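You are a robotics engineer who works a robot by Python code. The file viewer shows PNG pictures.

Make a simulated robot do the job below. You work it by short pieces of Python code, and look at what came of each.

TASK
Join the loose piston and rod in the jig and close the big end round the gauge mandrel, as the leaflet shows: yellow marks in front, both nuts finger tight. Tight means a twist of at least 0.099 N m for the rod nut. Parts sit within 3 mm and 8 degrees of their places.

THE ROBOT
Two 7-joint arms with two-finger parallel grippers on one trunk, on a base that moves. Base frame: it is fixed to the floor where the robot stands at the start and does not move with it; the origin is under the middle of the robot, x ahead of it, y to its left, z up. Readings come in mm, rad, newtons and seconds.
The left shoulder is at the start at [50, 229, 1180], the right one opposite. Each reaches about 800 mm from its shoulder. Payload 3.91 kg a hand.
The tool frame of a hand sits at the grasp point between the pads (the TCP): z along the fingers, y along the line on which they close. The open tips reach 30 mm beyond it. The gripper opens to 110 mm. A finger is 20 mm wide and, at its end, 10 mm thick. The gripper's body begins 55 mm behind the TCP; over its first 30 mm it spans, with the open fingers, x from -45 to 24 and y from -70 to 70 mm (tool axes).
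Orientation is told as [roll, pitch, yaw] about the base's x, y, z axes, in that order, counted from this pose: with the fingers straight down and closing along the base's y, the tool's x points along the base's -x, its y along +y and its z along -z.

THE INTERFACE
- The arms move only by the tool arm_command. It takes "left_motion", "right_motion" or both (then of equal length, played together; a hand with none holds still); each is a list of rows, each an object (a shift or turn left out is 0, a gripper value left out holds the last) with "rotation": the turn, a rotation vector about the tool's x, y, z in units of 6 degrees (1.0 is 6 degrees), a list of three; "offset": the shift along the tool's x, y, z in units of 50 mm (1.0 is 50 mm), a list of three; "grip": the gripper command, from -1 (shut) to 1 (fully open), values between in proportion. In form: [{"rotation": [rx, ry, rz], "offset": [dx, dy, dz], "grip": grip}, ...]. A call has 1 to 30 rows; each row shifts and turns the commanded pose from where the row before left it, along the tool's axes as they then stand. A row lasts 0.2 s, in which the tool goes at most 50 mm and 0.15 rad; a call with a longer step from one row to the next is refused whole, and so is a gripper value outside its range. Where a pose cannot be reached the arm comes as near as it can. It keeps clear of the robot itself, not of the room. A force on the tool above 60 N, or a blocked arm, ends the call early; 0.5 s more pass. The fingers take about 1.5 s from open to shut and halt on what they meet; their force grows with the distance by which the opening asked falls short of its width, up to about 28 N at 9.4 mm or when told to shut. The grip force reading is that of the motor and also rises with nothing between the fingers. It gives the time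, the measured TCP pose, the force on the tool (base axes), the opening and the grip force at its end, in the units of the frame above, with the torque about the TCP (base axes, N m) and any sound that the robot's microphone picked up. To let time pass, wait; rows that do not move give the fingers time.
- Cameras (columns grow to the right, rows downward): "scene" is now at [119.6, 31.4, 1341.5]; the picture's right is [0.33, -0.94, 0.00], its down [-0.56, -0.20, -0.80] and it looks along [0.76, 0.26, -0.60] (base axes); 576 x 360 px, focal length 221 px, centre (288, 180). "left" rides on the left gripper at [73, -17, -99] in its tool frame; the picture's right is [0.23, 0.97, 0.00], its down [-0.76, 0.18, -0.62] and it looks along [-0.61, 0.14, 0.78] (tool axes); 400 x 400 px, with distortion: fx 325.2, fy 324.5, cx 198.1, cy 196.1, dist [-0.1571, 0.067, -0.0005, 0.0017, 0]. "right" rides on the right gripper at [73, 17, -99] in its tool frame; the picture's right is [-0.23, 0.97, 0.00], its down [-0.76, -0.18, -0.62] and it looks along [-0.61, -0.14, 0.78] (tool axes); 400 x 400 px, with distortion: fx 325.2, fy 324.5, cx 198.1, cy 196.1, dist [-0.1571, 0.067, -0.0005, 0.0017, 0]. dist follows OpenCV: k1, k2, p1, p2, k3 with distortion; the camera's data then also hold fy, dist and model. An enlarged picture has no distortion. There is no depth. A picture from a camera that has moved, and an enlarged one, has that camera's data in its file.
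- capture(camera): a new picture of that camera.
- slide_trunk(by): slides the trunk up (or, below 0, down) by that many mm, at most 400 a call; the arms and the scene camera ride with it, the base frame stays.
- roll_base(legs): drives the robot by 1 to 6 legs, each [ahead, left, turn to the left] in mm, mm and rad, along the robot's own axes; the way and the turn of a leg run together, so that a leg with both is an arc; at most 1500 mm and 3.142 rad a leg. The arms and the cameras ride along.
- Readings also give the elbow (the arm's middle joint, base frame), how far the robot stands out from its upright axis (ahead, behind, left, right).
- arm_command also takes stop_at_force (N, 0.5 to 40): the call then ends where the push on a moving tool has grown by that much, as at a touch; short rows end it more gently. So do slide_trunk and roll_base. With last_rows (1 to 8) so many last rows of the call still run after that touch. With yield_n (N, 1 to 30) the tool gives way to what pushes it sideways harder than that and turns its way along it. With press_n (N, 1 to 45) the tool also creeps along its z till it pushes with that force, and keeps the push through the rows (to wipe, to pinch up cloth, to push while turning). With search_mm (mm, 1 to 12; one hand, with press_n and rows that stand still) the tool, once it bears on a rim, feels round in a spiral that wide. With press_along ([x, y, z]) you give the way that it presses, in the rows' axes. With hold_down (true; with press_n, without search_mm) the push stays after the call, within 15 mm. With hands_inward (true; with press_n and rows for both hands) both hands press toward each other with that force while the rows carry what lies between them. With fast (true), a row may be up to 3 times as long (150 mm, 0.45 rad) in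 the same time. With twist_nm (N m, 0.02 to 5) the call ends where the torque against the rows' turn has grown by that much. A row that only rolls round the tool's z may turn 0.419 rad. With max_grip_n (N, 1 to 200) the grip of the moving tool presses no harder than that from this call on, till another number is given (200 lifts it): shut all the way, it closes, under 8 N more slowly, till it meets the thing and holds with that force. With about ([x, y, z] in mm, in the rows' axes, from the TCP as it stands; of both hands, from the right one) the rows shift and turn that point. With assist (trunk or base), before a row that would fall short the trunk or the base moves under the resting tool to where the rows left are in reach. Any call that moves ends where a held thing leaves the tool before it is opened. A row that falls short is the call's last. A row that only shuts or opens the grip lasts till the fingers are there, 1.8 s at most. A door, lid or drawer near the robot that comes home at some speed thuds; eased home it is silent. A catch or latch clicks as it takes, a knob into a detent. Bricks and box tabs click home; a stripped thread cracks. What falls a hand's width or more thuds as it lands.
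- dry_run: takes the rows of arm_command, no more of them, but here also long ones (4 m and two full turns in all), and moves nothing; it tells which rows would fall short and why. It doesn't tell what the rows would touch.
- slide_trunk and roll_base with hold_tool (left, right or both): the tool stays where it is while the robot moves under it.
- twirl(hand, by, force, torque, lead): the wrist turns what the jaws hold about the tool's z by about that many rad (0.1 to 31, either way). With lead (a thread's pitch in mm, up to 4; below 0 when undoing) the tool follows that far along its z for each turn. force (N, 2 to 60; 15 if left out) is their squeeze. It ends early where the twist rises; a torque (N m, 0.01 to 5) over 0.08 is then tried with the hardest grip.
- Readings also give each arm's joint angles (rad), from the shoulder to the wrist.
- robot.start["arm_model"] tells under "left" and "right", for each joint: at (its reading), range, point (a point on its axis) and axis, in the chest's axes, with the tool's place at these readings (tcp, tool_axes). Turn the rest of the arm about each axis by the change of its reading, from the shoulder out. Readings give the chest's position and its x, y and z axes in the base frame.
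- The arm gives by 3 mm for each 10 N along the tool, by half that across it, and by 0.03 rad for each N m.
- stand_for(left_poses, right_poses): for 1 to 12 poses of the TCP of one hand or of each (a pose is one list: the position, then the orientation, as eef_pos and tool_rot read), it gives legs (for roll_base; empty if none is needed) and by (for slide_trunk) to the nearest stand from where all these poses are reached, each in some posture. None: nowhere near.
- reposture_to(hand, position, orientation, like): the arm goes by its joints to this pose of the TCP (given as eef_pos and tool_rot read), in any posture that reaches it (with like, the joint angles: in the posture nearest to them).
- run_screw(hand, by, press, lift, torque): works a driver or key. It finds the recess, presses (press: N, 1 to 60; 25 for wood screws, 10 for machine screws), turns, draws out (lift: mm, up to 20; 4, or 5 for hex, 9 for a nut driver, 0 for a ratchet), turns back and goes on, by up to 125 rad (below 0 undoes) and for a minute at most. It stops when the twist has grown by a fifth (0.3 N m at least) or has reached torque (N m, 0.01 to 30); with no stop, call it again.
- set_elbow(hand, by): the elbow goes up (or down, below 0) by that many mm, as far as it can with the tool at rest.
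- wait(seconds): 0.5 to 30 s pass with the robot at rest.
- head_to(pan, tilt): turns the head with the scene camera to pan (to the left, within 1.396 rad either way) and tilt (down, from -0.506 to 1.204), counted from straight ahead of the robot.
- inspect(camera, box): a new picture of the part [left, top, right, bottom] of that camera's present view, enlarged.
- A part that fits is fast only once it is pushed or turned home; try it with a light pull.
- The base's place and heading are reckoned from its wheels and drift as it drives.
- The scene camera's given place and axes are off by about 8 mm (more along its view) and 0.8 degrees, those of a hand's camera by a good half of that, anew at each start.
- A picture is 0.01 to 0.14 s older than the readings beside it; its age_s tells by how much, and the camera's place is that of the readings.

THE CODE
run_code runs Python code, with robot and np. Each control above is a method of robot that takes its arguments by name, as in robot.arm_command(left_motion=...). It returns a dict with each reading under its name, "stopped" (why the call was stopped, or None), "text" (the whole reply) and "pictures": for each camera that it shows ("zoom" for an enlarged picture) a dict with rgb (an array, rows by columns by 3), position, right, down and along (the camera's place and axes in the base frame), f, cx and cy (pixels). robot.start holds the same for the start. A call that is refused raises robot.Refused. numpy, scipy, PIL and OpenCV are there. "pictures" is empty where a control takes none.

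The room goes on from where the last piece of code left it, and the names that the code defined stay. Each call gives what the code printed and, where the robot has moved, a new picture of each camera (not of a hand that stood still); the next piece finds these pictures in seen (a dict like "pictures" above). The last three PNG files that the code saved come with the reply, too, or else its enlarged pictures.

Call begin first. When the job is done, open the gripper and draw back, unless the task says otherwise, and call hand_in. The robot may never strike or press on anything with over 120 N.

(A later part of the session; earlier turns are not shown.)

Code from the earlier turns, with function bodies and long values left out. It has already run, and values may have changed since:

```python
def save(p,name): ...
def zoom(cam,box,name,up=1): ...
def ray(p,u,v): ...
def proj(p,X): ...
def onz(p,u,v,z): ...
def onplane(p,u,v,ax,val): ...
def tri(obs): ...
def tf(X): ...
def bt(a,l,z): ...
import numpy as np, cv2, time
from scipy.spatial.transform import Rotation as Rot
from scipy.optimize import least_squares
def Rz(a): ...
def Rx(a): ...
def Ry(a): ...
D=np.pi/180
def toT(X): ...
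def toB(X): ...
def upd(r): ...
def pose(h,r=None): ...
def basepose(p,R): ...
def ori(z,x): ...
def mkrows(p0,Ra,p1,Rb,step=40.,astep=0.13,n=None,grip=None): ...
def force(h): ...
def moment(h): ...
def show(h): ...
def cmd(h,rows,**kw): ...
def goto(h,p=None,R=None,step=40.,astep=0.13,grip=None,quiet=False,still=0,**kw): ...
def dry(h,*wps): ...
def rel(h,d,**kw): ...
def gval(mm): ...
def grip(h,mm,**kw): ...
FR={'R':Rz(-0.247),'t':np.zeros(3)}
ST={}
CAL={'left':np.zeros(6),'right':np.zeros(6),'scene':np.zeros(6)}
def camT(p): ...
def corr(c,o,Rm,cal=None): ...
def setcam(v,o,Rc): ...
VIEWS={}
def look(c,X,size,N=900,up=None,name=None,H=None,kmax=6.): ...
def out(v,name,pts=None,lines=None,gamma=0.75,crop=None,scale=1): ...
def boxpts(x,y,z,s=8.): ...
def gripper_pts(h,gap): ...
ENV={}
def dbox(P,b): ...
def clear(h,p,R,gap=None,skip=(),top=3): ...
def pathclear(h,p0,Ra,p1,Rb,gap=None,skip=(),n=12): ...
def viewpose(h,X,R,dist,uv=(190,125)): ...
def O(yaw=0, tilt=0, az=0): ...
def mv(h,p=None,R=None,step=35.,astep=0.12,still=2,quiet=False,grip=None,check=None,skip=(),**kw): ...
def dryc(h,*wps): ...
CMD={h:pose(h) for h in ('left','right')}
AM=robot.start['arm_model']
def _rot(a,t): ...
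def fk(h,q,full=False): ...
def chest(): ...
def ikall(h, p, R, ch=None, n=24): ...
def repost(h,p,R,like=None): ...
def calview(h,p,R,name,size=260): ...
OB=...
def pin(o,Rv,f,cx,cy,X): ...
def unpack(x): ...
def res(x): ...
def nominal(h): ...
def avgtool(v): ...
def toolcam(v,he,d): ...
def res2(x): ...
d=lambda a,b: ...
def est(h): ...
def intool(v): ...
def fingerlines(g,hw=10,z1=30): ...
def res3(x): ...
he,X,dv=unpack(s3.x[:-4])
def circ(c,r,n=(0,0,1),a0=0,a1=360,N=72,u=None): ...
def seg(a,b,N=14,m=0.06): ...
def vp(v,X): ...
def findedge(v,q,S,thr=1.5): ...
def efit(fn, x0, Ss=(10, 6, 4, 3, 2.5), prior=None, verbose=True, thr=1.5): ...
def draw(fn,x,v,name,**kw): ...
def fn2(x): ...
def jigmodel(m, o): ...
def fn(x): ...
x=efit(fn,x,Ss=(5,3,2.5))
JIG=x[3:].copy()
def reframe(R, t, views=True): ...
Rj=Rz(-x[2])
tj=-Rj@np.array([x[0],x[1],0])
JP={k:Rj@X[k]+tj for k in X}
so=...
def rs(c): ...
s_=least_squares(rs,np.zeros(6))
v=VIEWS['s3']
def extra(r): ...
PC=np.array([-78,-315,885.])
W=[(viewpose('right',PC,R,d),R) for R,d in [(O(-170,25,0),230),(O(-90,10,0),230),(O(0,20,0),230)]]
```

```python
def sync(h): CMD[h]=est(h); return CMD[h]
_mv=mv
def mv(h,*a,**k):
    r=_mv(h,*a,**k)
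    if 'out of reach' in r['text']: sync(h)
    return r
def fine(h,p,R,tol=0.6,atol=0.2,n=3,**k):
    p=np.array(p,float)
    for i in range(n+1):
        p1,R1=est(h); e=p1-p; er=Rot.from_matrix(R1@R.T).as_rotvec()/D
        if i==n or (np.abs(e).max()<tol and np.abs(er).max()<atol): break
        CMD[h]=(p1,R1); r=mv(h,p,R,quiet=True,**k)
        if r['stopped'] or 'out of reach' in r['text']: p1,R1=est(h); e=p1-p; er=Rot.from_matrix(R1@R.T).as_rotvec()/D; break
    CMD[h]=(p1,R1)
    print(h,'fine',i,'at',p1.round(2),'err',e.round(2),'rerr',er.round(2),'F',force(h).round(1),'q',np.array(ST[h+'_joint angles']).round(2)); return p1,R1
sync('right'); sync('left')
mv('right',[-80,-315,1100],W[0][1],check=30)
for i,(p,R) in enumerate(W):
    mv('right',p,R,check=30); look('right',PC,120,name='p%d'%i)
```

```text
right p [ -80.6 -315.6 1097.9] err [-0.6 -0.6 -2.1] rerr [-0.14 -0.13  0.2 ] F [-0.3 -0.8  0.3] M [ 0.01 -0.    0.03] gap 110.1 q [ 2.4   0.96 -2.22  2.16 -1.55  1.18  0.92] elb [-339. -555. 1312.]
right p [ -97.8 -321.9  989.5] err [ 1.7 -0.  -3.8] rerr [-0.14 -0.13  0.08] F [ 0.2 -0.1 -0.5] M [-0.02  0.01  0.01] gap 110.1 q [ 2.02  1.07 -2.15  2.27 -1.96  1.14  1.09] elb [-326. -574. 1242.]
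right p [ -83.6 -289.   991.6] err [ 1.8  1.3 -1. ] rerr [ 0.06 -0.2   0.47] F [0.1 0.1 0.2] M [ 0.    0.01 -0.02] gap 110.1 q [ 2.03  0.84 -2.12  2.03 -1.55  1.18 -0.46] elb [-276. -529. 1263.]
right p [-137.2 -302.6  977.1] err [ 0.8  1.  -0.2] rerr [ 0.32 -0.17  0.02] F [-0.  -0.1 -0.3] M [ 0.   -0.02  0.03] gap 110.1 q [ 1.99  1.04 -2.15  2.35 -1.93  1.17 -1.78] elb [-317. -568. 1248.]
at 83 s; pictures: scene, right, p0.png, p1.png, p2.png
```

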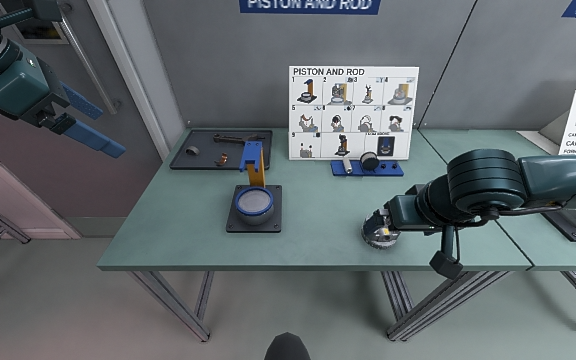

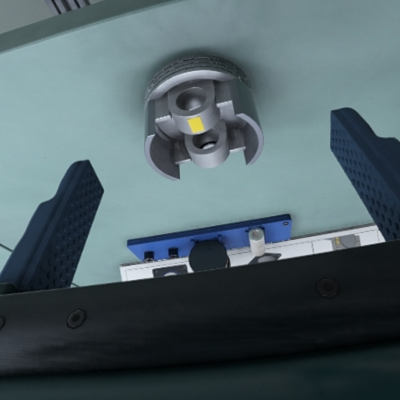

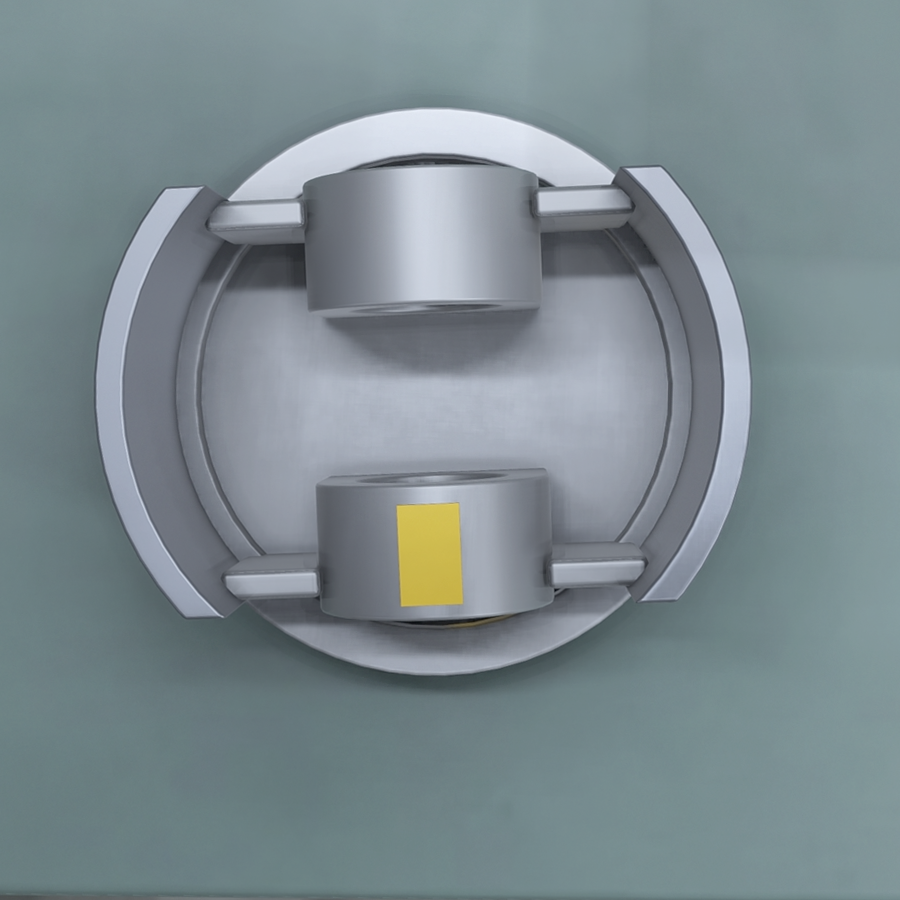

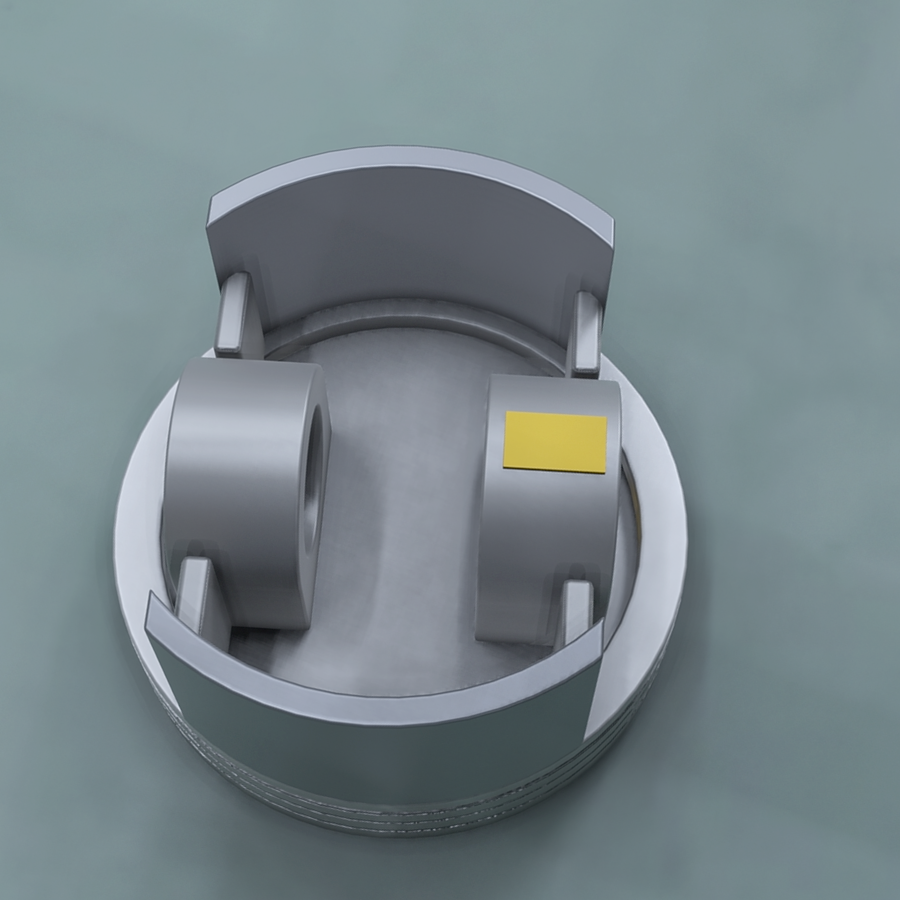

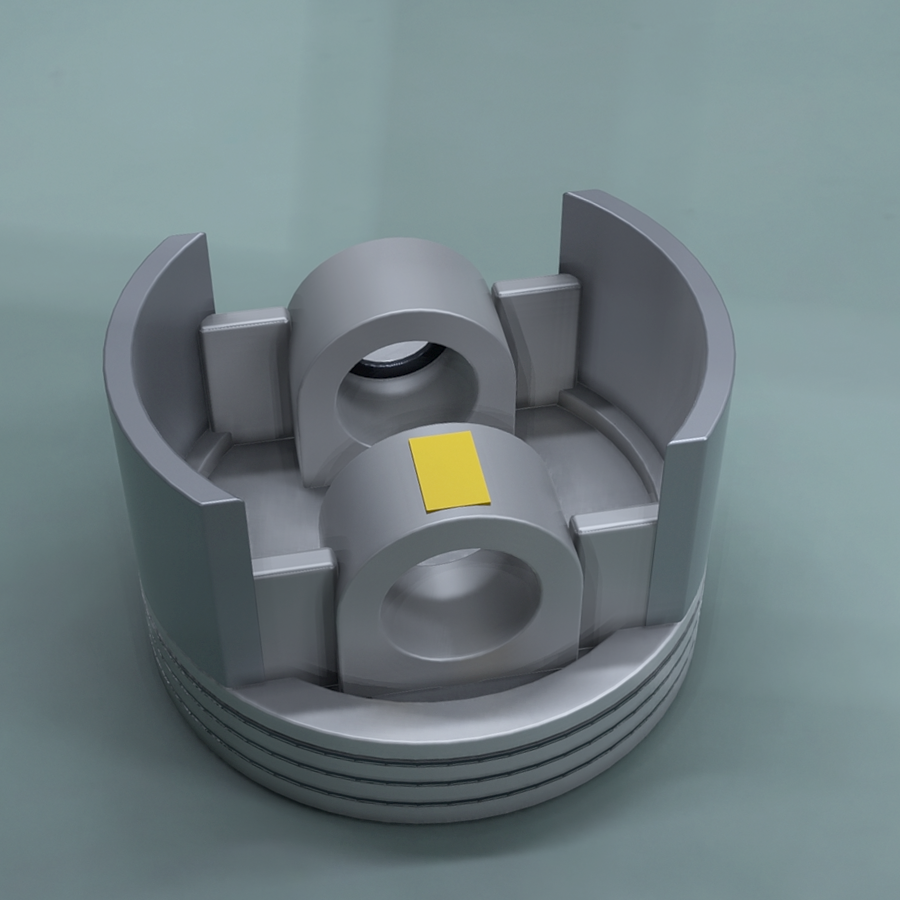

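```python
p0,p1,p2=[VIEWS['p%d'%i] for i in range(3)]
C={'Lfo':((165,187),(145,628),(168,236)),'Lfi':((204,186),(150,590),(205,233)),'Lno':((184,617),(602,657),(202,504)),'Lni':((223,617),(603,618),(244,500)),
   'Rfi':((620,168),(206,228),(564,193)),'Rfo':((663,166),(212,197),(599,190)),'Rni':((640,602),(613,249),(667,443)),'Rno':((677,599),(615,219),(708,438)),
   'y1':((397,505),(503,467),(409,439)),'y2':((461,604),(606,417),(491,503))}
Q={}
for k,c in C.items(): Q[k],e=tri([(v,*u) for v,u in zip((p0,p1,p2),c)]); print(k,Q[k],e)
cen=np.mean([Q[k] for k in('Lfo','Lno','Rfo','Rno')],0); print(cen)
def pistonmodel(m,o):
    H,Ro,Ri,xs,zb,xo,xi,Rb,rb,zr=m   # heights above the crown
    L=[]
    for s in(1,-1):
        for r in(Ro,Ri):
            a=np.degrees(np.arccos(xs/r))+2; L.append(circ([0,0,H],r,a0=s*a,a1=s*(180-a),N=30))
        for t in(1,-1): L.append(seg([t*xs,s*np.sqrt(Ro**2-xs**2),H],[t*xs,s*np.sqrt(Ri**2-xs**2),H],4,.2))
    for xx in(-xo,-xi,xi,xo):
        L.append(circ([xx,0,zb],Rb,n=(1,0,0),a0=20,a1=160,N=20))
    if o[0]<-80: L+=[circ([-xo,0,zb],rb,n=(1,0,0),N=40),circ([xi,0,zb],rb,n=(1,0,0),a0=-20,a1=200,N=30)]
    L.append(circ([0,0,zr],Ro,a0=140,a1=220,N=20))
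    if o[0]>-80: L.append(circ([0,0,zr],Ro,a0=-40,a1=40,N=20))
    return L
def place(Ls,R,t): return [L@R.T+t for L in Ls]
def fn(x):
    R=Rz(x[2]); t=np.array([x[0],x[1],849.5]); r=[]
    for i,v in enumerate((p0,p1,p2)):
        dd=x[13+3*i:16+3*i]
        r+=[(v,L) for L in place(pistonmodel(x[3:13],R.T@(v['position']-t)),R,t+dd)]
    return r
print(onplane(p2,460,604,0,cen[0]-29),onplane(p2,381,612,0,cen[0]-29),onplane(p2,541,594,0,cen[0]-29),onplane(p2,460,516,0,cen[0]-29))
x0=np.r_[cen[:2],0.035,cen[2]-849.5,41,37.3,26.5,30,29,11,15,10,19,np.zeros(9)]
draw(fn,x0,p0,'a');draw(fn,x0,p2,'b')
```

```text
Lfo [ -45.27 -280.29  900.08] [0.51, 0.47, 0.06]
Lfi [ -45.03 -285.23  899.87] [0.46, 0.34, 0.2]
Lno [ -98.92 -282.48  900.26] [0.51, 0.42, 0.3]
Lni [ -98.82 -287.37  900.13] [0.43, 0.31, 0.28]
Rfi [ -43.   -336.68  899.9 ] [0.36, 0.32, 0.08]
Rfo [ -42.8  -341.9   899.68] [0.39, 0.42, 0.08]
Rni [ -96.65 -339.02  900.11] [0.33, 0.35, 0.19]
Rno [ -96.46 -343.87  900.03] [0.47, 0.5, 0.15]
y1 [ -85.13 -308.67  894.29] [0.36, 0.37, 0.11]
y2 [ -97.77 -317.03  894.31] [0.37, 0.26, 0.15]
[ -70.86 -312.13  900.01]
[ -99.86 -313.11  878.79] [ -99.86 -303.06  878.94] [ -99.86 -323.53  878.98] [ -99.86 -313.05  894.69]
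at 83 s; pictures: a.png, b.png
```

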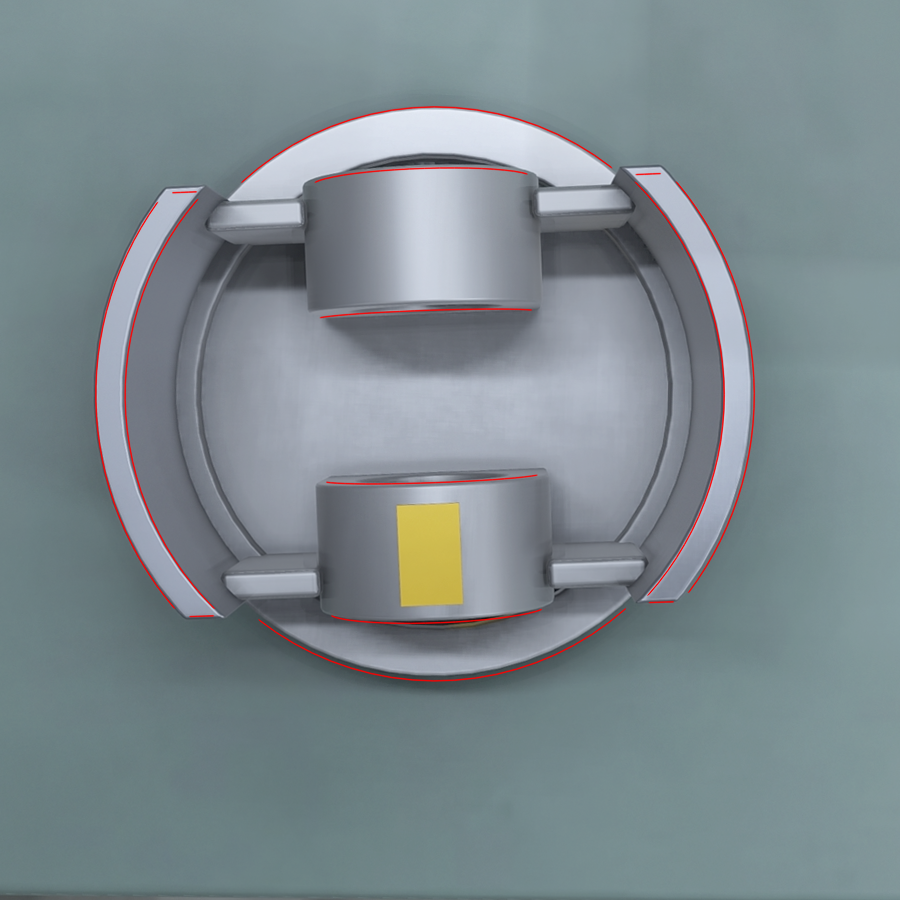

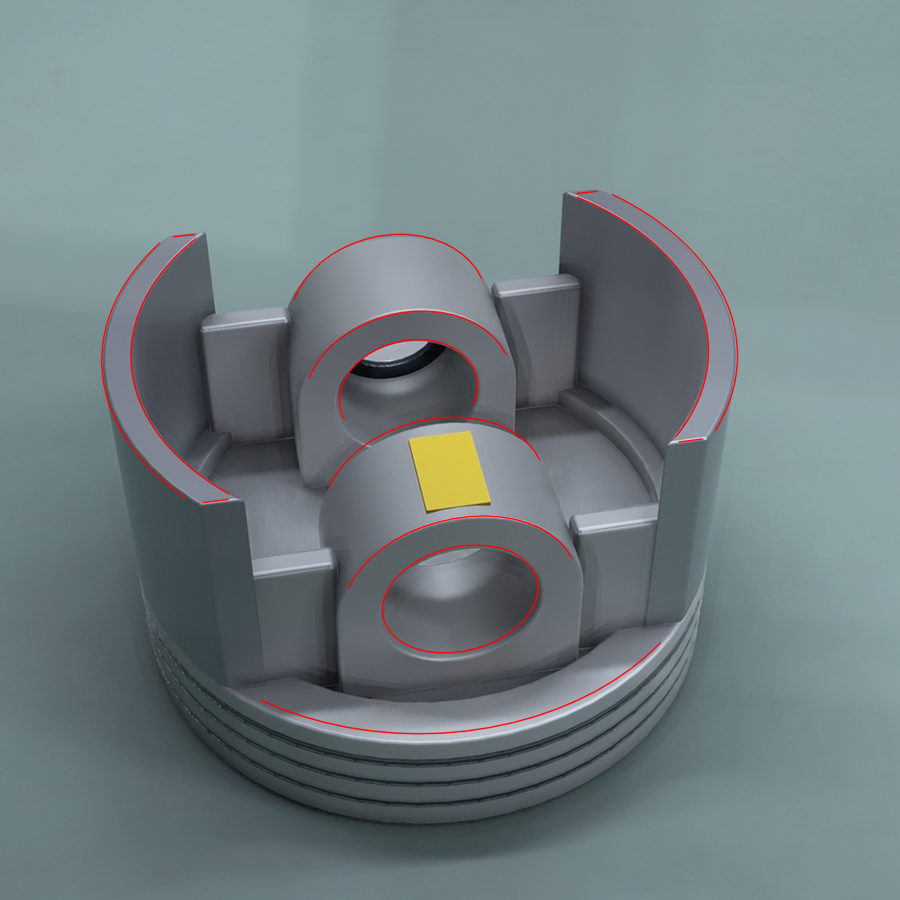

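```python
x0=np.r_[cen[:2],0.04,cen[2]-849.5,40.8,37.3,26.9,29.3,29,11,15.3,10.2,17.2,np.zeros(9)]
x=efit(fn,x0,prior=lambda x:x[13:]/0.1); print(x,x[2]/D); PIS=x[3:13].copy(); PP=np.array([x[0],x[1],849.5]); PY=x[2]
draw(fn,x,p1,'a');draw(fn,x,p2,'b')
print('floor',tri([(p0,321,317),(p1,311,628)]),tri([(p0,547,468),(p1,488,385)]),tri([(p0,321,317),(p2,302,487)]))
out(p2,'c',crop=[300,300,520,470],scale=4,gamma=0.6)
```

```text
fit n 818 of 818 median px 0.31 inl 0.82
[ -70.5  -312.16    0.04   50.49   40.65   37.36   26.71   28.81   28.99   11.66   15.77   10.41   16.37    0.      0.18    0.66   -0.72    0.      0.01
    0.     -0.03   -0.34] 2.2700303320774693
floor (array([ -60.03, -295.64,  863.77]), [0.55, 0.55]) (array([ -81.35, -328.22,  879.43]), [0.64, 0.64]) (array([ -59.46, -295.49,  862.72]), [0.06, 0.06])
at 83 s; pictures: a.png, b.png, c.png
```

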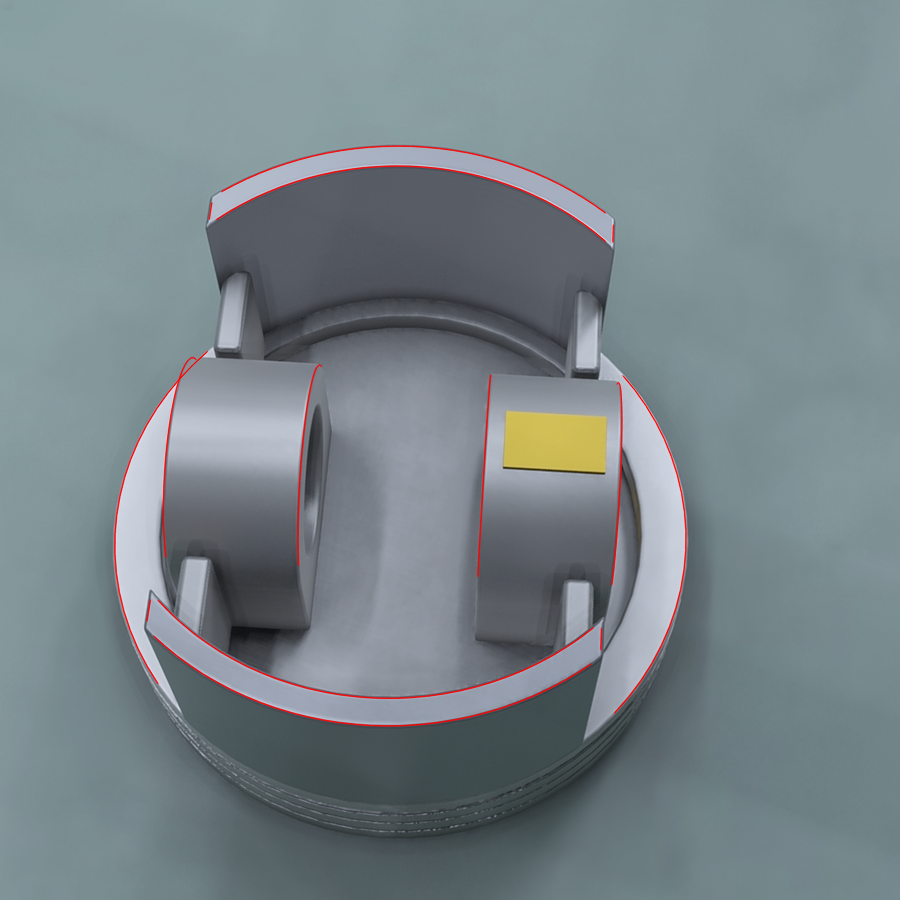

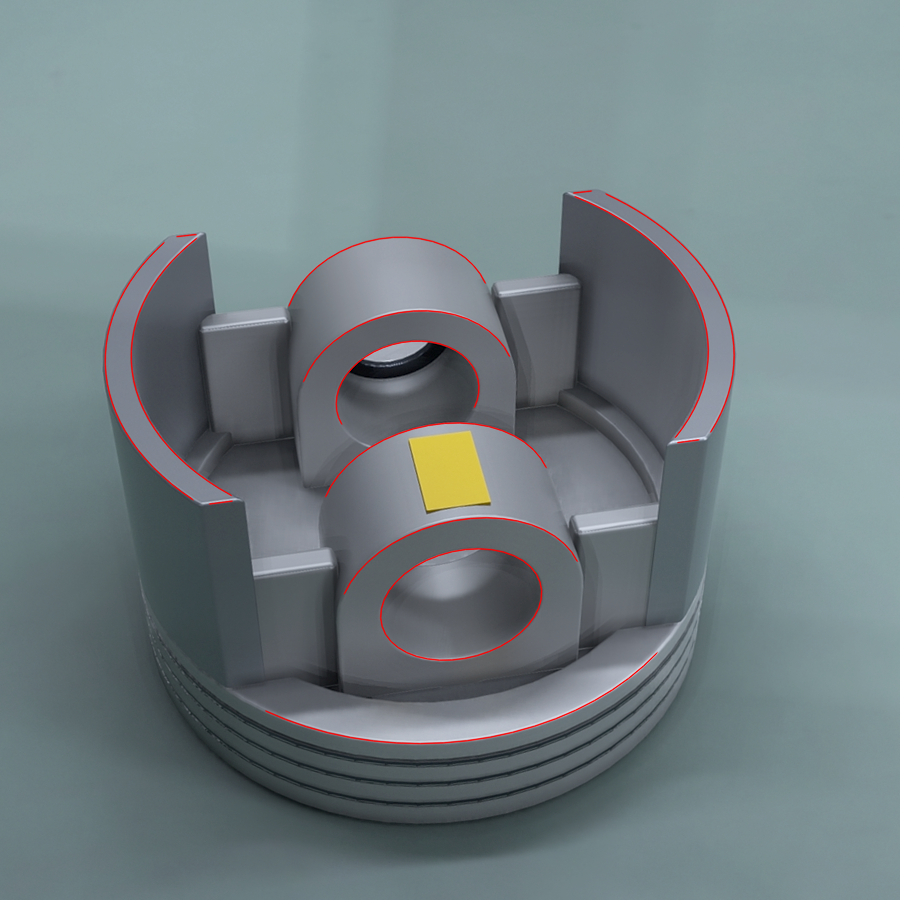

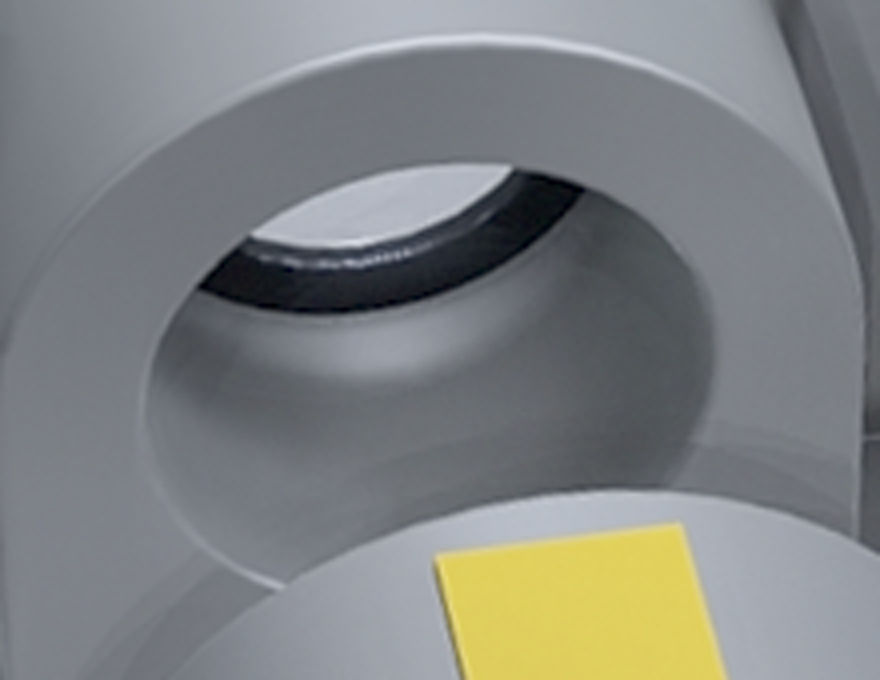

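```python
ENV['piston']=('cyl',PP[0],PP[1],40.7,850,900)
Rg=Rz(PY)@O(-180,58,0); Rp=O(-180,58,0)
pg=PP+[0,0,34]-14*Rg[:,2]; pp=np.array([0,0,894.08+34])-14*Rp[:,2]
print(pg,clear('right',pg,Rg,110,top=5)); print(pp,clear('right',pp+[0,0,16],Rp,82,top=5),clear('right',pp,Rp,110,top=5))
pre=pg-70*Rg[:,2]+[0,0,25]
mid=(np.array([-110,-312,1010.]),O(-90,15,0))
print(pathclear('right',*CMD['right'],*mid),pathclear('right',*mid,pre,Rg),pathclear('right',pre,Rg,pg,Rg))
dryc('right',mid,(pre,Rg),(pg,Rg),(pg+[0,0,75],Rg),(pp+[-60,0,30],Rp),(pp,Rp))
```

```text
[ -82.37 -312.63  890.92] [(14.3, 'f+', 'piston'), (14.3, 'f-', 'piston'), (16.5, 'f+', 'table'), (16.5, 'f-', 'table'), (25.8, 'body', 'piston')]
[-11.87   0.   935.5 ] [(24.1, 'f+', 'nest'), (24.1, 'f-', 'nest'), (30.5, 'body', 'fork'), (37.4, 'cam', 'fork'), (39.4, 'f+', 'fork')] [(11.1, 'f+', 'nest'), (11.1, 'f-', 'nest'), (28.7, 'cam', 'fork'), (37.3, 'body', 'fork'), (41.5, 'wrist', 'fork')]
(58.6, 'f-', 'piston') (44.8, 'f+', 'piston') (14.4, 'f+', 'piston')
right hand would fall short: row 9, 10, 11, 12, 13, 14, 15, 16, 17, 18, 19, 20, 21, 22, 23, 24, 25, 26, 27, 28, 29, 30 (row 9: joint 4 at its end (1 is at the shoulder); short by 7.0 mm and 0.122 rad; another posture of the arm reaches the last pose; with assist the robot looks for a place from which the rows are in reach)
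at 83 s; pictures: scene
```

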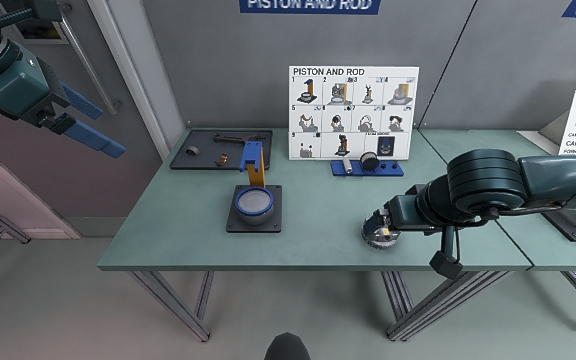

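```python
pre=pg+[0,0,70]
for P_ in ((pre,Rg),(pg,Rg),(pp,Rp)):
    print(P_[0])
    for s_ in ikall('right',*P_,n=12)[:4]: print('   ',s_)
mid=(np.array([-80,-312,1010.]),O(-90,15,0))
dryc('right',mid,(pre,Rg),(pg,Rg),(pg+[0,0,75],Rg),(pp+[-40,0,30],Rp),(pp,Rp))
dryc('right',mid,([-80,-312,1000],O(-180,30,0)),(pre,Rg))
```

```text
[ -82.37 -312.63  960.92]
    (np.float64(0.12), array([ 1.6 ,  1.13, -2.14,  2.39,  0.06, -1.14, -1.39]), array([-330.67, -582.29, 1177.33]))
    (np.float64(0.12), array([-0.01,  0.61, -0.26,  2.39,  0.11, -1.24, -2.55]), array([-457.88, -481.02,  927.11]))
    (np.float64(0.12), array([-0.06, -0.23,  0.14,  2.39,  0.06, -1.32,  2.83]), array([-469.23, -237.94,  880.47]))
    (np.float64(0.12), array([ 1.17,  1.19, -1.67,  2.39,  0.08, -1.15, -1.59]), array([-355.87, -589.04, 1130.55]))
[ -82.37 -312.63  890.92]
    (np.float64(0.26), array([ 1.06,  1.12, -1.78,  2.25, -0.16, -1.1 , -1.44]), array([-345.2 , -578.19, 1104.68]))
    (np.float64(0.26), array([-0.02,  0.79, -0.5 ,  2.25, -0.07, -1.01, -2.23]), array([-463.72, -520.82,  959.04]))
    (np.float64(0.26), array([ 0.68,  1.12, -1.35,  2.25, -0.15, -1.07, -1.63]), array([-376.84, -577.59, 1066.78]))
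    (np.float64(0.19), array([-0.2 , -0.21,  0.15,  2.25,  0.13, -1.05,  2.8 ]), array([-512.76, -242.79,  882.  ]))
[-11.87   0.   935.5 ]
    (np.float64(0.43), array([ 1.18,  0.03, -1.64,  1.6 ,  0.16, -1.55, -1.51]), array([-186.77, -299.03, 1063.09]))
    (np.float64(0.35), array([ 0.72, -0.05, -1.17,  1.6 , -0.28, -1.52, -1.99]), array([-263.32, -275.35,  956.42]))
    (np.float64(0.22), array([ 1.54, -0.07, -2.02,  1.6 , -2.64,  1.42,  2.  ]), array([-164.91, -270.96, 1165.96]))
    (np.float64(0.21), array([ 0.47, -0.2 , -0.91,  1.6 ,  2.61,  1.4 ,  0.88]), array([-324.09, -232.87,  920.95]))
right hand would fall short: row 10, 11, 12, 13, 14, 15, 16, 17, 18, 19, 20, 21, 22, 23, 24, 25, 26 (row 10: joint 5 at its end (1 is at the shoulder); short by 6.0 mm and 0.209 rad; another posture of the arm reaches the last pose; with assist the robot looks for a place from which the rows are in reach)
right hand would fall short: row 18 (row 18: joint 5 at its end (1 is at the shoulder); short by 8.0 mm and 0.105 rad; another posture of the arm reaches the last pose; with assist the robot looks for a place from which the rows are in reach)
at 83 s; pictures: scene
```

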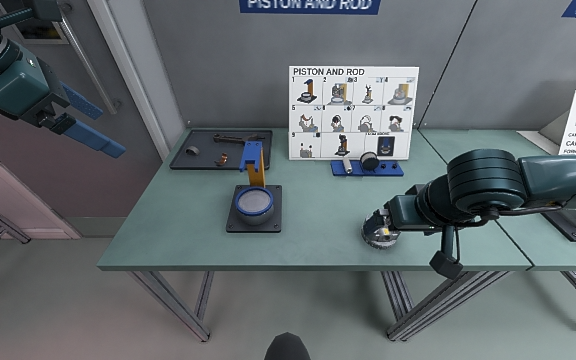

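```python
def jpath(h,q0,q1,gap=None,n=25,skip=()):
    cp,cR=chest(); res=[]
    for t in np.linspace(0,1,n):
        p,R=fk(h,np.array(q0)*(1-t)+np.array(q1)*t); res.append((clear(h,cR@p+cp,cR@R,gap,skip)[0],round(t,2),(cR@p+cp).round(0)))
    return min(res,key=lambda x:x[0][0])
def nearest(h,p,R,like,ch=None):
    cp,cR=ch or chest(); pc=cR.T@(np.array(p,float)-cp); Rc=cR.T@R; lo,hi=np.array(AM[h]['range']).T; q=np.array(like,float)
    for it in range(80):
        p1,R1,pts,axs=fk(h,q,True); e=np.r_[(pc-p1)/300,Rot.from_matrix(Rc@R1.T).as_rotvec()]
        J=np.vstack([np.cross(axs,p1-pts).T/300,axs.T]); dq=J.T@np.linalg.solve(J@J.T+1e-4*np.eye(6),e); dq/=max(1,np.abs(dq).max()/0.3); q=np.clip(q+dq,lo,hi)
    return q,float(np.linalg.norm(e))
mv('right',[-90,-312,1080],O(0,20,0),check=30)
tp=np.array([-50,-312,1070.]); q1,e=nearest('right',tp,Rg,[1.6,1.13,-2.14,2.3,0.06,-1.14,-1.39]); print(q1,e)
c=jpath('right',ST['right_joint angles'],q1); print(c)
if c[0][0]>60 and e<1e-3:
    repost('right',tp,Rg,q1)
    dryc('right',(pre,Rg),(pg,Rg),(pg+[0,0,75],Rg),(pp+[-40,0,30],Rp),(pp,Rp))
```

```text
right p [ -87.8 -311.2 1081.2] err [2.2 0.8 1.2] rerr [ 0.32 -0.05  0.02] F [ 0.4 -0.2  0.3] M [-0.01 -0.02  0.02] gap 110.1 q [ 2.18  1.   -2.01  2.14 -1.57  1.3  -2.04] elb [-325. -561. 1282.]
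[ 1.92  1.15 -2.01  2.39  0.55 -1.12 -1.64] 5.87319775569173e-16
((122.1, 'f-', 'piston'), np.float64(0.12), array([-117., -240., 1076.]))
right p [ -50.6 -312.1 1070.4] z [ 0.85  0.03 -0.53] x [0.53 0.02 0.85] F [-0.2  1.  -0.3] M [ 0.01 -0.   -0.01] gap 110.1 gf 0.0 q [ 1.88  1.16 -1.98  2.39  0.54 -1.13 -1.64] elb [-340. -585. 1222.]
   err [-0.6 -0.1  0.4]
every row is in reach
at 88 s; pictures: scene, right
```

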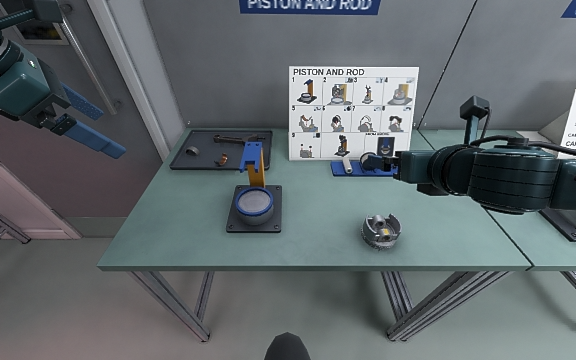

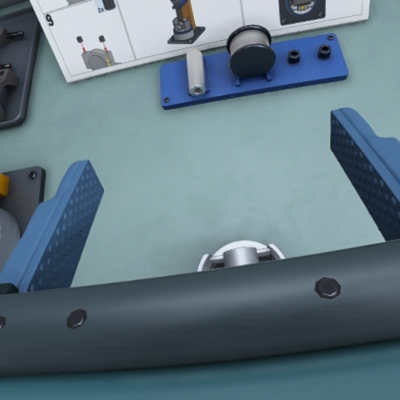

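```python
look('right',[175,-355,875],260,N=1200,H=600,name='h0')
mv('right',pre,Rg,check=10)
fine('right',pre,Rg)
mv('right',pg,Rg,step=15,check=10)
fine('right',pg,Rg)
v=look('right',PP+[0,0,35],140,name='g0')
def fitpiston(vs,t0,R0_,free=(0,1,2,5),Ss=(8,5,3,2.5)):
    free=list(free)
    def P(x):
        y=np.zeros(6); y[free]=x; return Rot.from_rotvec(y[3:]).as_matrix()@R0_,t0+y[:3]
    def fn(x):
        R,t=P(x); return [(v,L) for v in vs for L in place(pistonmodel(PIS,R0_.T@(v['position']-t0)),R,t)]
    x=efit(fn,np.zeros(len(free)),Ss); R,t=P(x); print('   piston at',t,'rot deg',Rot.from_matrix(R).as_rotvec()/D); return t,R,fn(x)
t,R,Ls=fitpiston([v],PP,Rz(PY)); out(v,'g0',lines=[L for _,L in Ls])
```

```text
right p [ -80.8 -310.5  961.8] err [1.6 2.2 0.9] rerr [ 0.12 -0.09 -0.13] F [ 0.1  0.2 -0.2] M [-0.03 -0.    0.01] gap 110.1 q [ 1.55  1.14 -2.09  2.39  0.05 -1.15 -1.4 ] elb [-328. -585. 1172.]
right fine 3 at [ -82.63 -312.15  960.08] err [-0.26  0.48 -0.84] rerr [ 0.06 -0.14 -0.13] F [-0.9  0.9 -0.5] q [ 1.55  1.14 -2.09  2.4   0.04 -1.15 -1.4 ]
right p [ -83.4 -310.6  891.9] err [-1.  2.  1.] rerr [ 0.11  0.25 -0.13] F [ 0.2  0.3 -0.1] M [0.01 0.03 0.  ] gap 110.1 q [ 1.36  1.06 -2.12  2.25 -0.16 -1.13 -1.27] elb [-315. -569. 1140.]
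right fine 3 at [ -82.03 -312.49  890.37] err [ 0.34  0.13 -0.54] rerr [ 0.05 -0.26 -0.12] F [-0.4  0.4  0.6] q [ 1.35  1.05 -2.12  2.25 -0.18 -1.13 -1.26]
   fit n 229 of 256 median px 0.27 inl 0.86
   piston at [ -70.04 -312.47  850.46] rot deg [0.   0.   2.39]
at 95 s; pictures: scene, right, h0.png, g0.png
```

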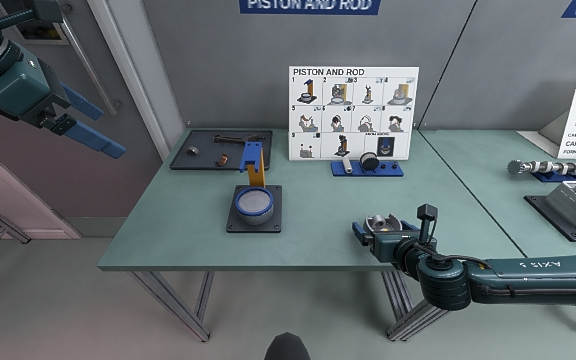

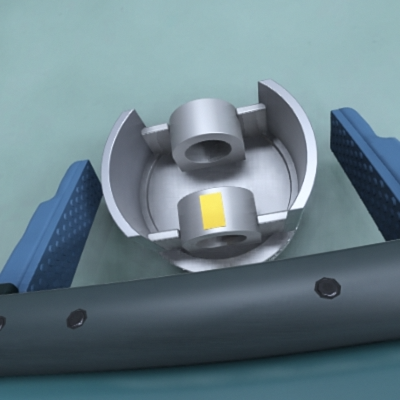

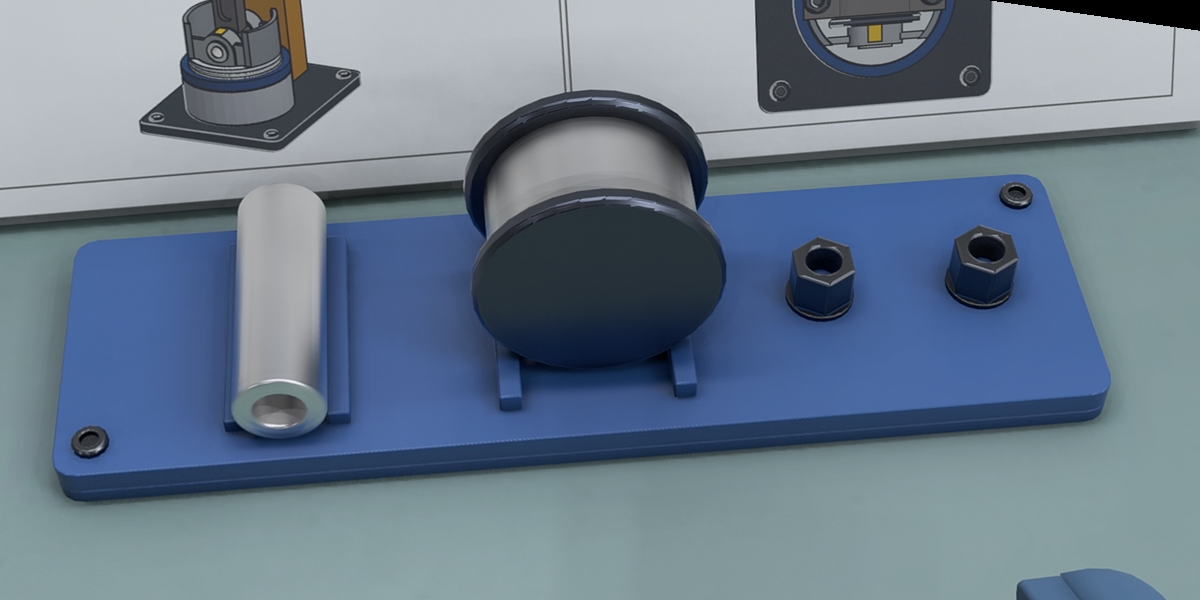

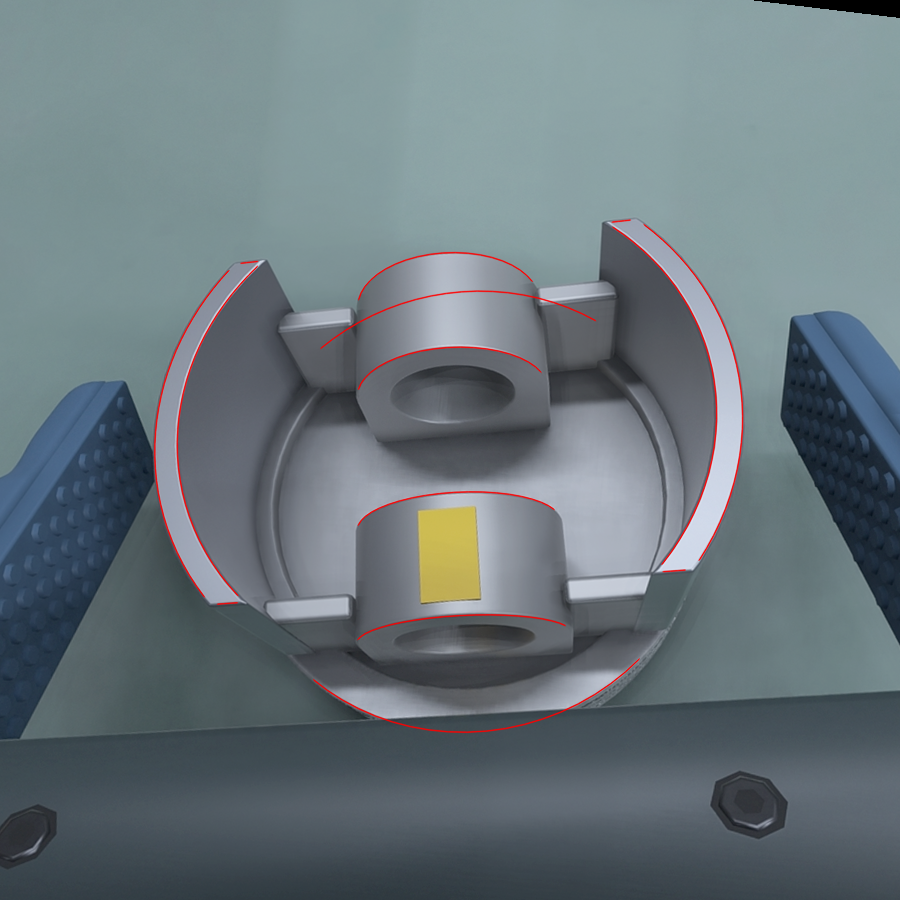

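```python
grip('right',86); grip('right',0); cmd('right',[{}]*2)
mv('right',CMD['right'][0]+[0,0,70],step=12)
p,R=est('right'); t0=p+R@Rg.T@(PP-pg)
v=look('right',t0+[0,0,35],140,name='g1'); t,Rq,Ls=fitpiston([v],t0,Rz(PY),free=range(6)); out(v,'g1',lines=[L for _,L in Ls])
p,R=v['avg']; HELD=(R.T@(t-p),R.T@Rq); print(HELD, Rg.T@(PP-pg))
```

```text
right gap 86.2 gf 0.1 F [ 0.3  0.1 -0.1]
right gap 81.6 gf 27.8 F [0.1 0.5 0.5]
right p [ -82.5 -311.1  959.5] err [-0.5  1.4 -0.9] rerr [ 0.04  0.16 -0.  ] F [-0.1  0.2 -3.2] M [0.02 0.04 0.  ] gap 81.6 q [ 1.56  1.14 -2.1   2.4   0.05 -1.15 -1.4 ] elb [-330. -581. 1171.]
   fit n 230 of 256 median px 0.24 inl 0.9
   piston at [ -70.53 -312.16  919.3 ] rot deg [-0.01  0.34  2.4 ]
(array([-27.7 ,  -0.06,  30.97]), array([[ 0.52, -0.  ,  0.85],
       [-0.  , -1.  , -0.  ],
       [ 0.85, -0.  , -0.52]])) [-28.83  -0.    32.02]
at 99 s; pictures: scene, right, g1.png
```

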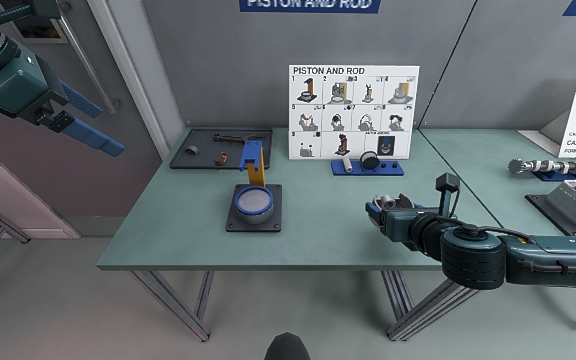

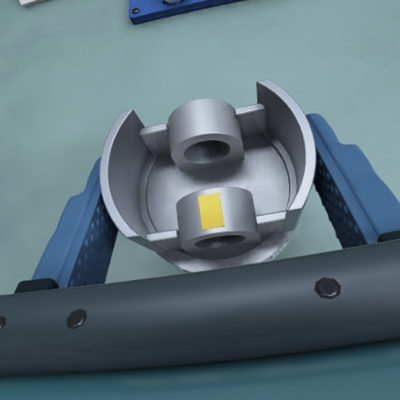

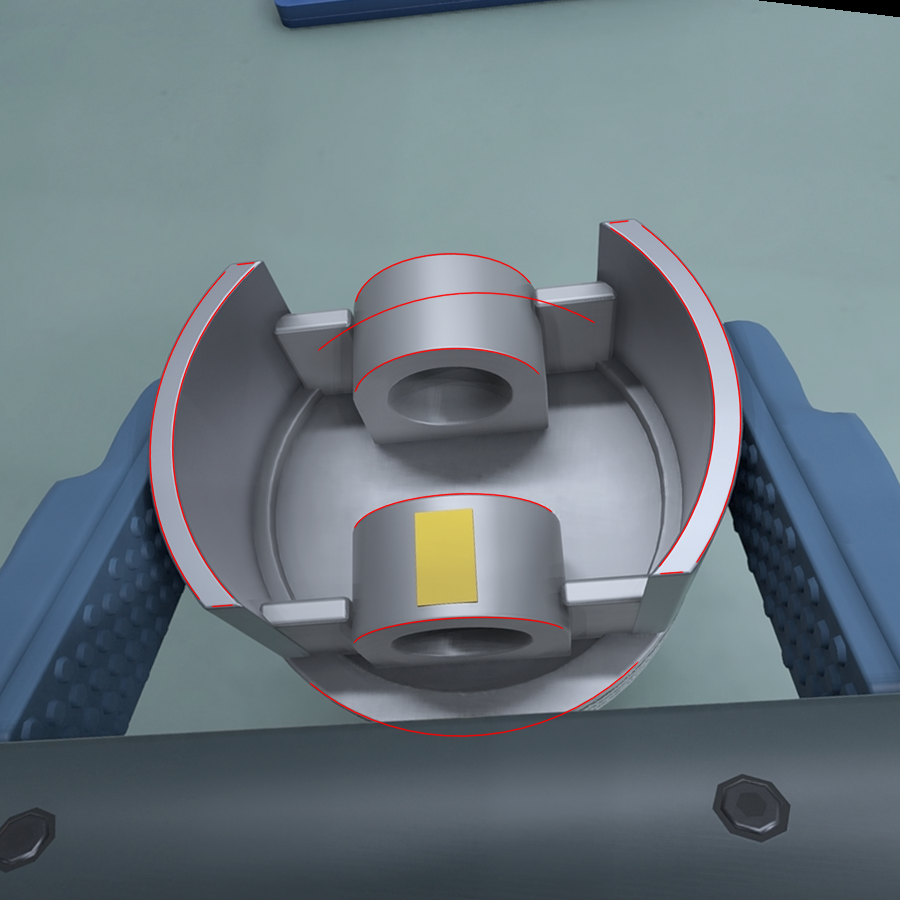

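```python
del ENV['piston']
def toolfor(t,Rq,held=None):
    o,Rh=held or HELD; R=Rq@Rh.T; return np.array(t,float)-R@o,R
I3=np.eye(3)
sync('right')
mv('right',*toolfor([-70,0,925],I3),check=20,step=25)
mv('right',*toolfor([0,0,913],I3),check=15,step=12)
fine('right',*toolfor([0,0,913],I3))
NC=np.array([0,0,915.])
for R in (O(90,75,-90),O(100,70,-80),O(270,30,-90),O(-60,30,-70)):
    p=viewpose('left',NC,R,260); print(p,clear('left',p,R)); dryc('left',(p+[0,30,80],R),(p,R))
```

```text
> stopped in row 6 (right hand): the held thing left the tool; the commanded pose is now the measured one
STOPPED stopped in row 6 (right hand): the held thing left the tool; the commanded pose is now the measured one
   CMD reset to reading
right p [ -81.3 -202.9  960. ] err [   0.6 -202.8   -4.8] rerr [-0.15  0.02  1.69] F [-0.3 -0.7  0.1] M [-0.01 -0.02  0.06] gap 30.0 q [ 1.49  0.69 -1.97  2.34  0.19 -1.51 -1.29] elb [-227. -492. 1150.]
right p [-12.8   3.  952.9] err [-0.9  3.   0.1] rerr [0.25 0.25 0.03] F [-0.1  0.3  0.3] M [-0.    0.02  0.  ] gap 0.0 q [ 1.39 -0.   -1.8   1.63  0.36 -1.53 -1.34] elb [-168. -290. 1123.]
right fine 3 at [-12.64  -0.64 952.39] err [-0.73 -0.57 -0.41] rerr [ 0.01 -0.06 -0.17] F [-0.7 -1.3 -0.6] q [ 1.39 -0.   -1.8   1.63  0.36 -1.54 -1.34]
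[  3.01 119.2  988.6 ] [(67.6, 'f-', 'post'), (69.7, 'f-', 'fork'), (78.5, 'f+', 'fork')]
every row is in reach
[-16.54 111.14 998.71] [(70.2, 'f-', 'fork'), (71.1, 'f+', 'fork'), (71.8, 'f-', 'post')]
every row is in reach
[  -3.01  101.95 1011.08] [(58.3, 'f+', 'post'), (60.8, 'f+', 'fork'), (73.9, 'f-', 'fork')]
every row is in reach
[ -43.89   91.47 1011.65] [(71.4, 'f-', 'fork'), (79.3, 'f+', 'fork'), (88.3, 'body', 'fork')]
every row is in reach
at 107 s; pictures: scene, right
```

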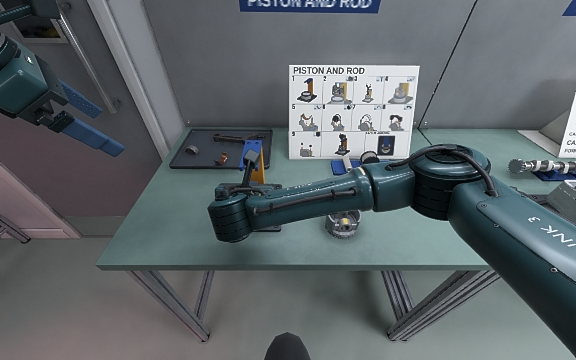

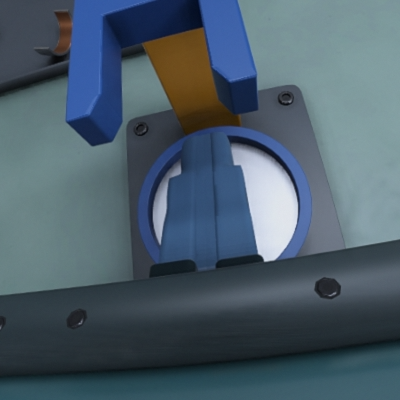

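```python
class Stop(Exception): pass
def mv(h,*a,ok=False,**k):
    r=_mv(h,*a,**k)
    if 'out of reach' in r['text']:
        sync(h)
        if not ok: raise Stop('out of reach')
    if r['stopped'] and not ok: raise Stop(r['stopped'])
    return r
mv('right',[-90,0,965],Rp,check=10,step=20)
mv('right',[-70,-60,1030],Rp,check=10)
mv('right',[-70,-215,1000],Rp,check=10,grip=1)
c=onz(dict(seen['scene'],position=toT(seen['scene']['position']),right=FR['R']@seen['scene']['right'],down=FR['R']@seen['scene']['down'],along=FR['R']@seen['scene']['along']),343,222,880); print(c)
look('right',[-70,-215,880],160,name='g2'); look('scene',[-70,-215,880],200,name='g3')
```

```text
right p [-89.9  -0.8 967.4] err [ 0.1 -0.8  2.4] rerr [0.24 0.02 0.21] F [-0.1 -0.6 -0.1] M [-0.02  0.03  0.04] gap 0.0 q [ 1.38 -0.02 -1.8   1.87  0.37 -1.78 -1.25] elb [-166. -286. 1119.]
right p [ -72.4  -59.9 1032.4] err [-2.4  0.1  2.4] rerr [0.24 0.02 0.33] F [ 0.1 -0.2  0.4] M [ 0.02 -0.01 -0.02] gap 0.0 q [ 1.5   0.2  -1.68  2.07  0.48 -1.77 -1.35] elb [-165. -351. 1159.]
right p [ -69.7 -214.6 1002.8] err [0.3 0.4 2.8] rerr [0.03 0.07 0.5 ] F [-0.  -0.2 -0.5] M [ 0.01  0.02 -0.01] gap 109.9 q [ 1.53  0.77 -1.84  2.37  0.32 -1.5  -1.4 ] elb [-237. -510. 1166.]
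[ -70.19 -219.65  880.  ]
at 111 s; pictures: scene, right, g2.png, g3.png
```

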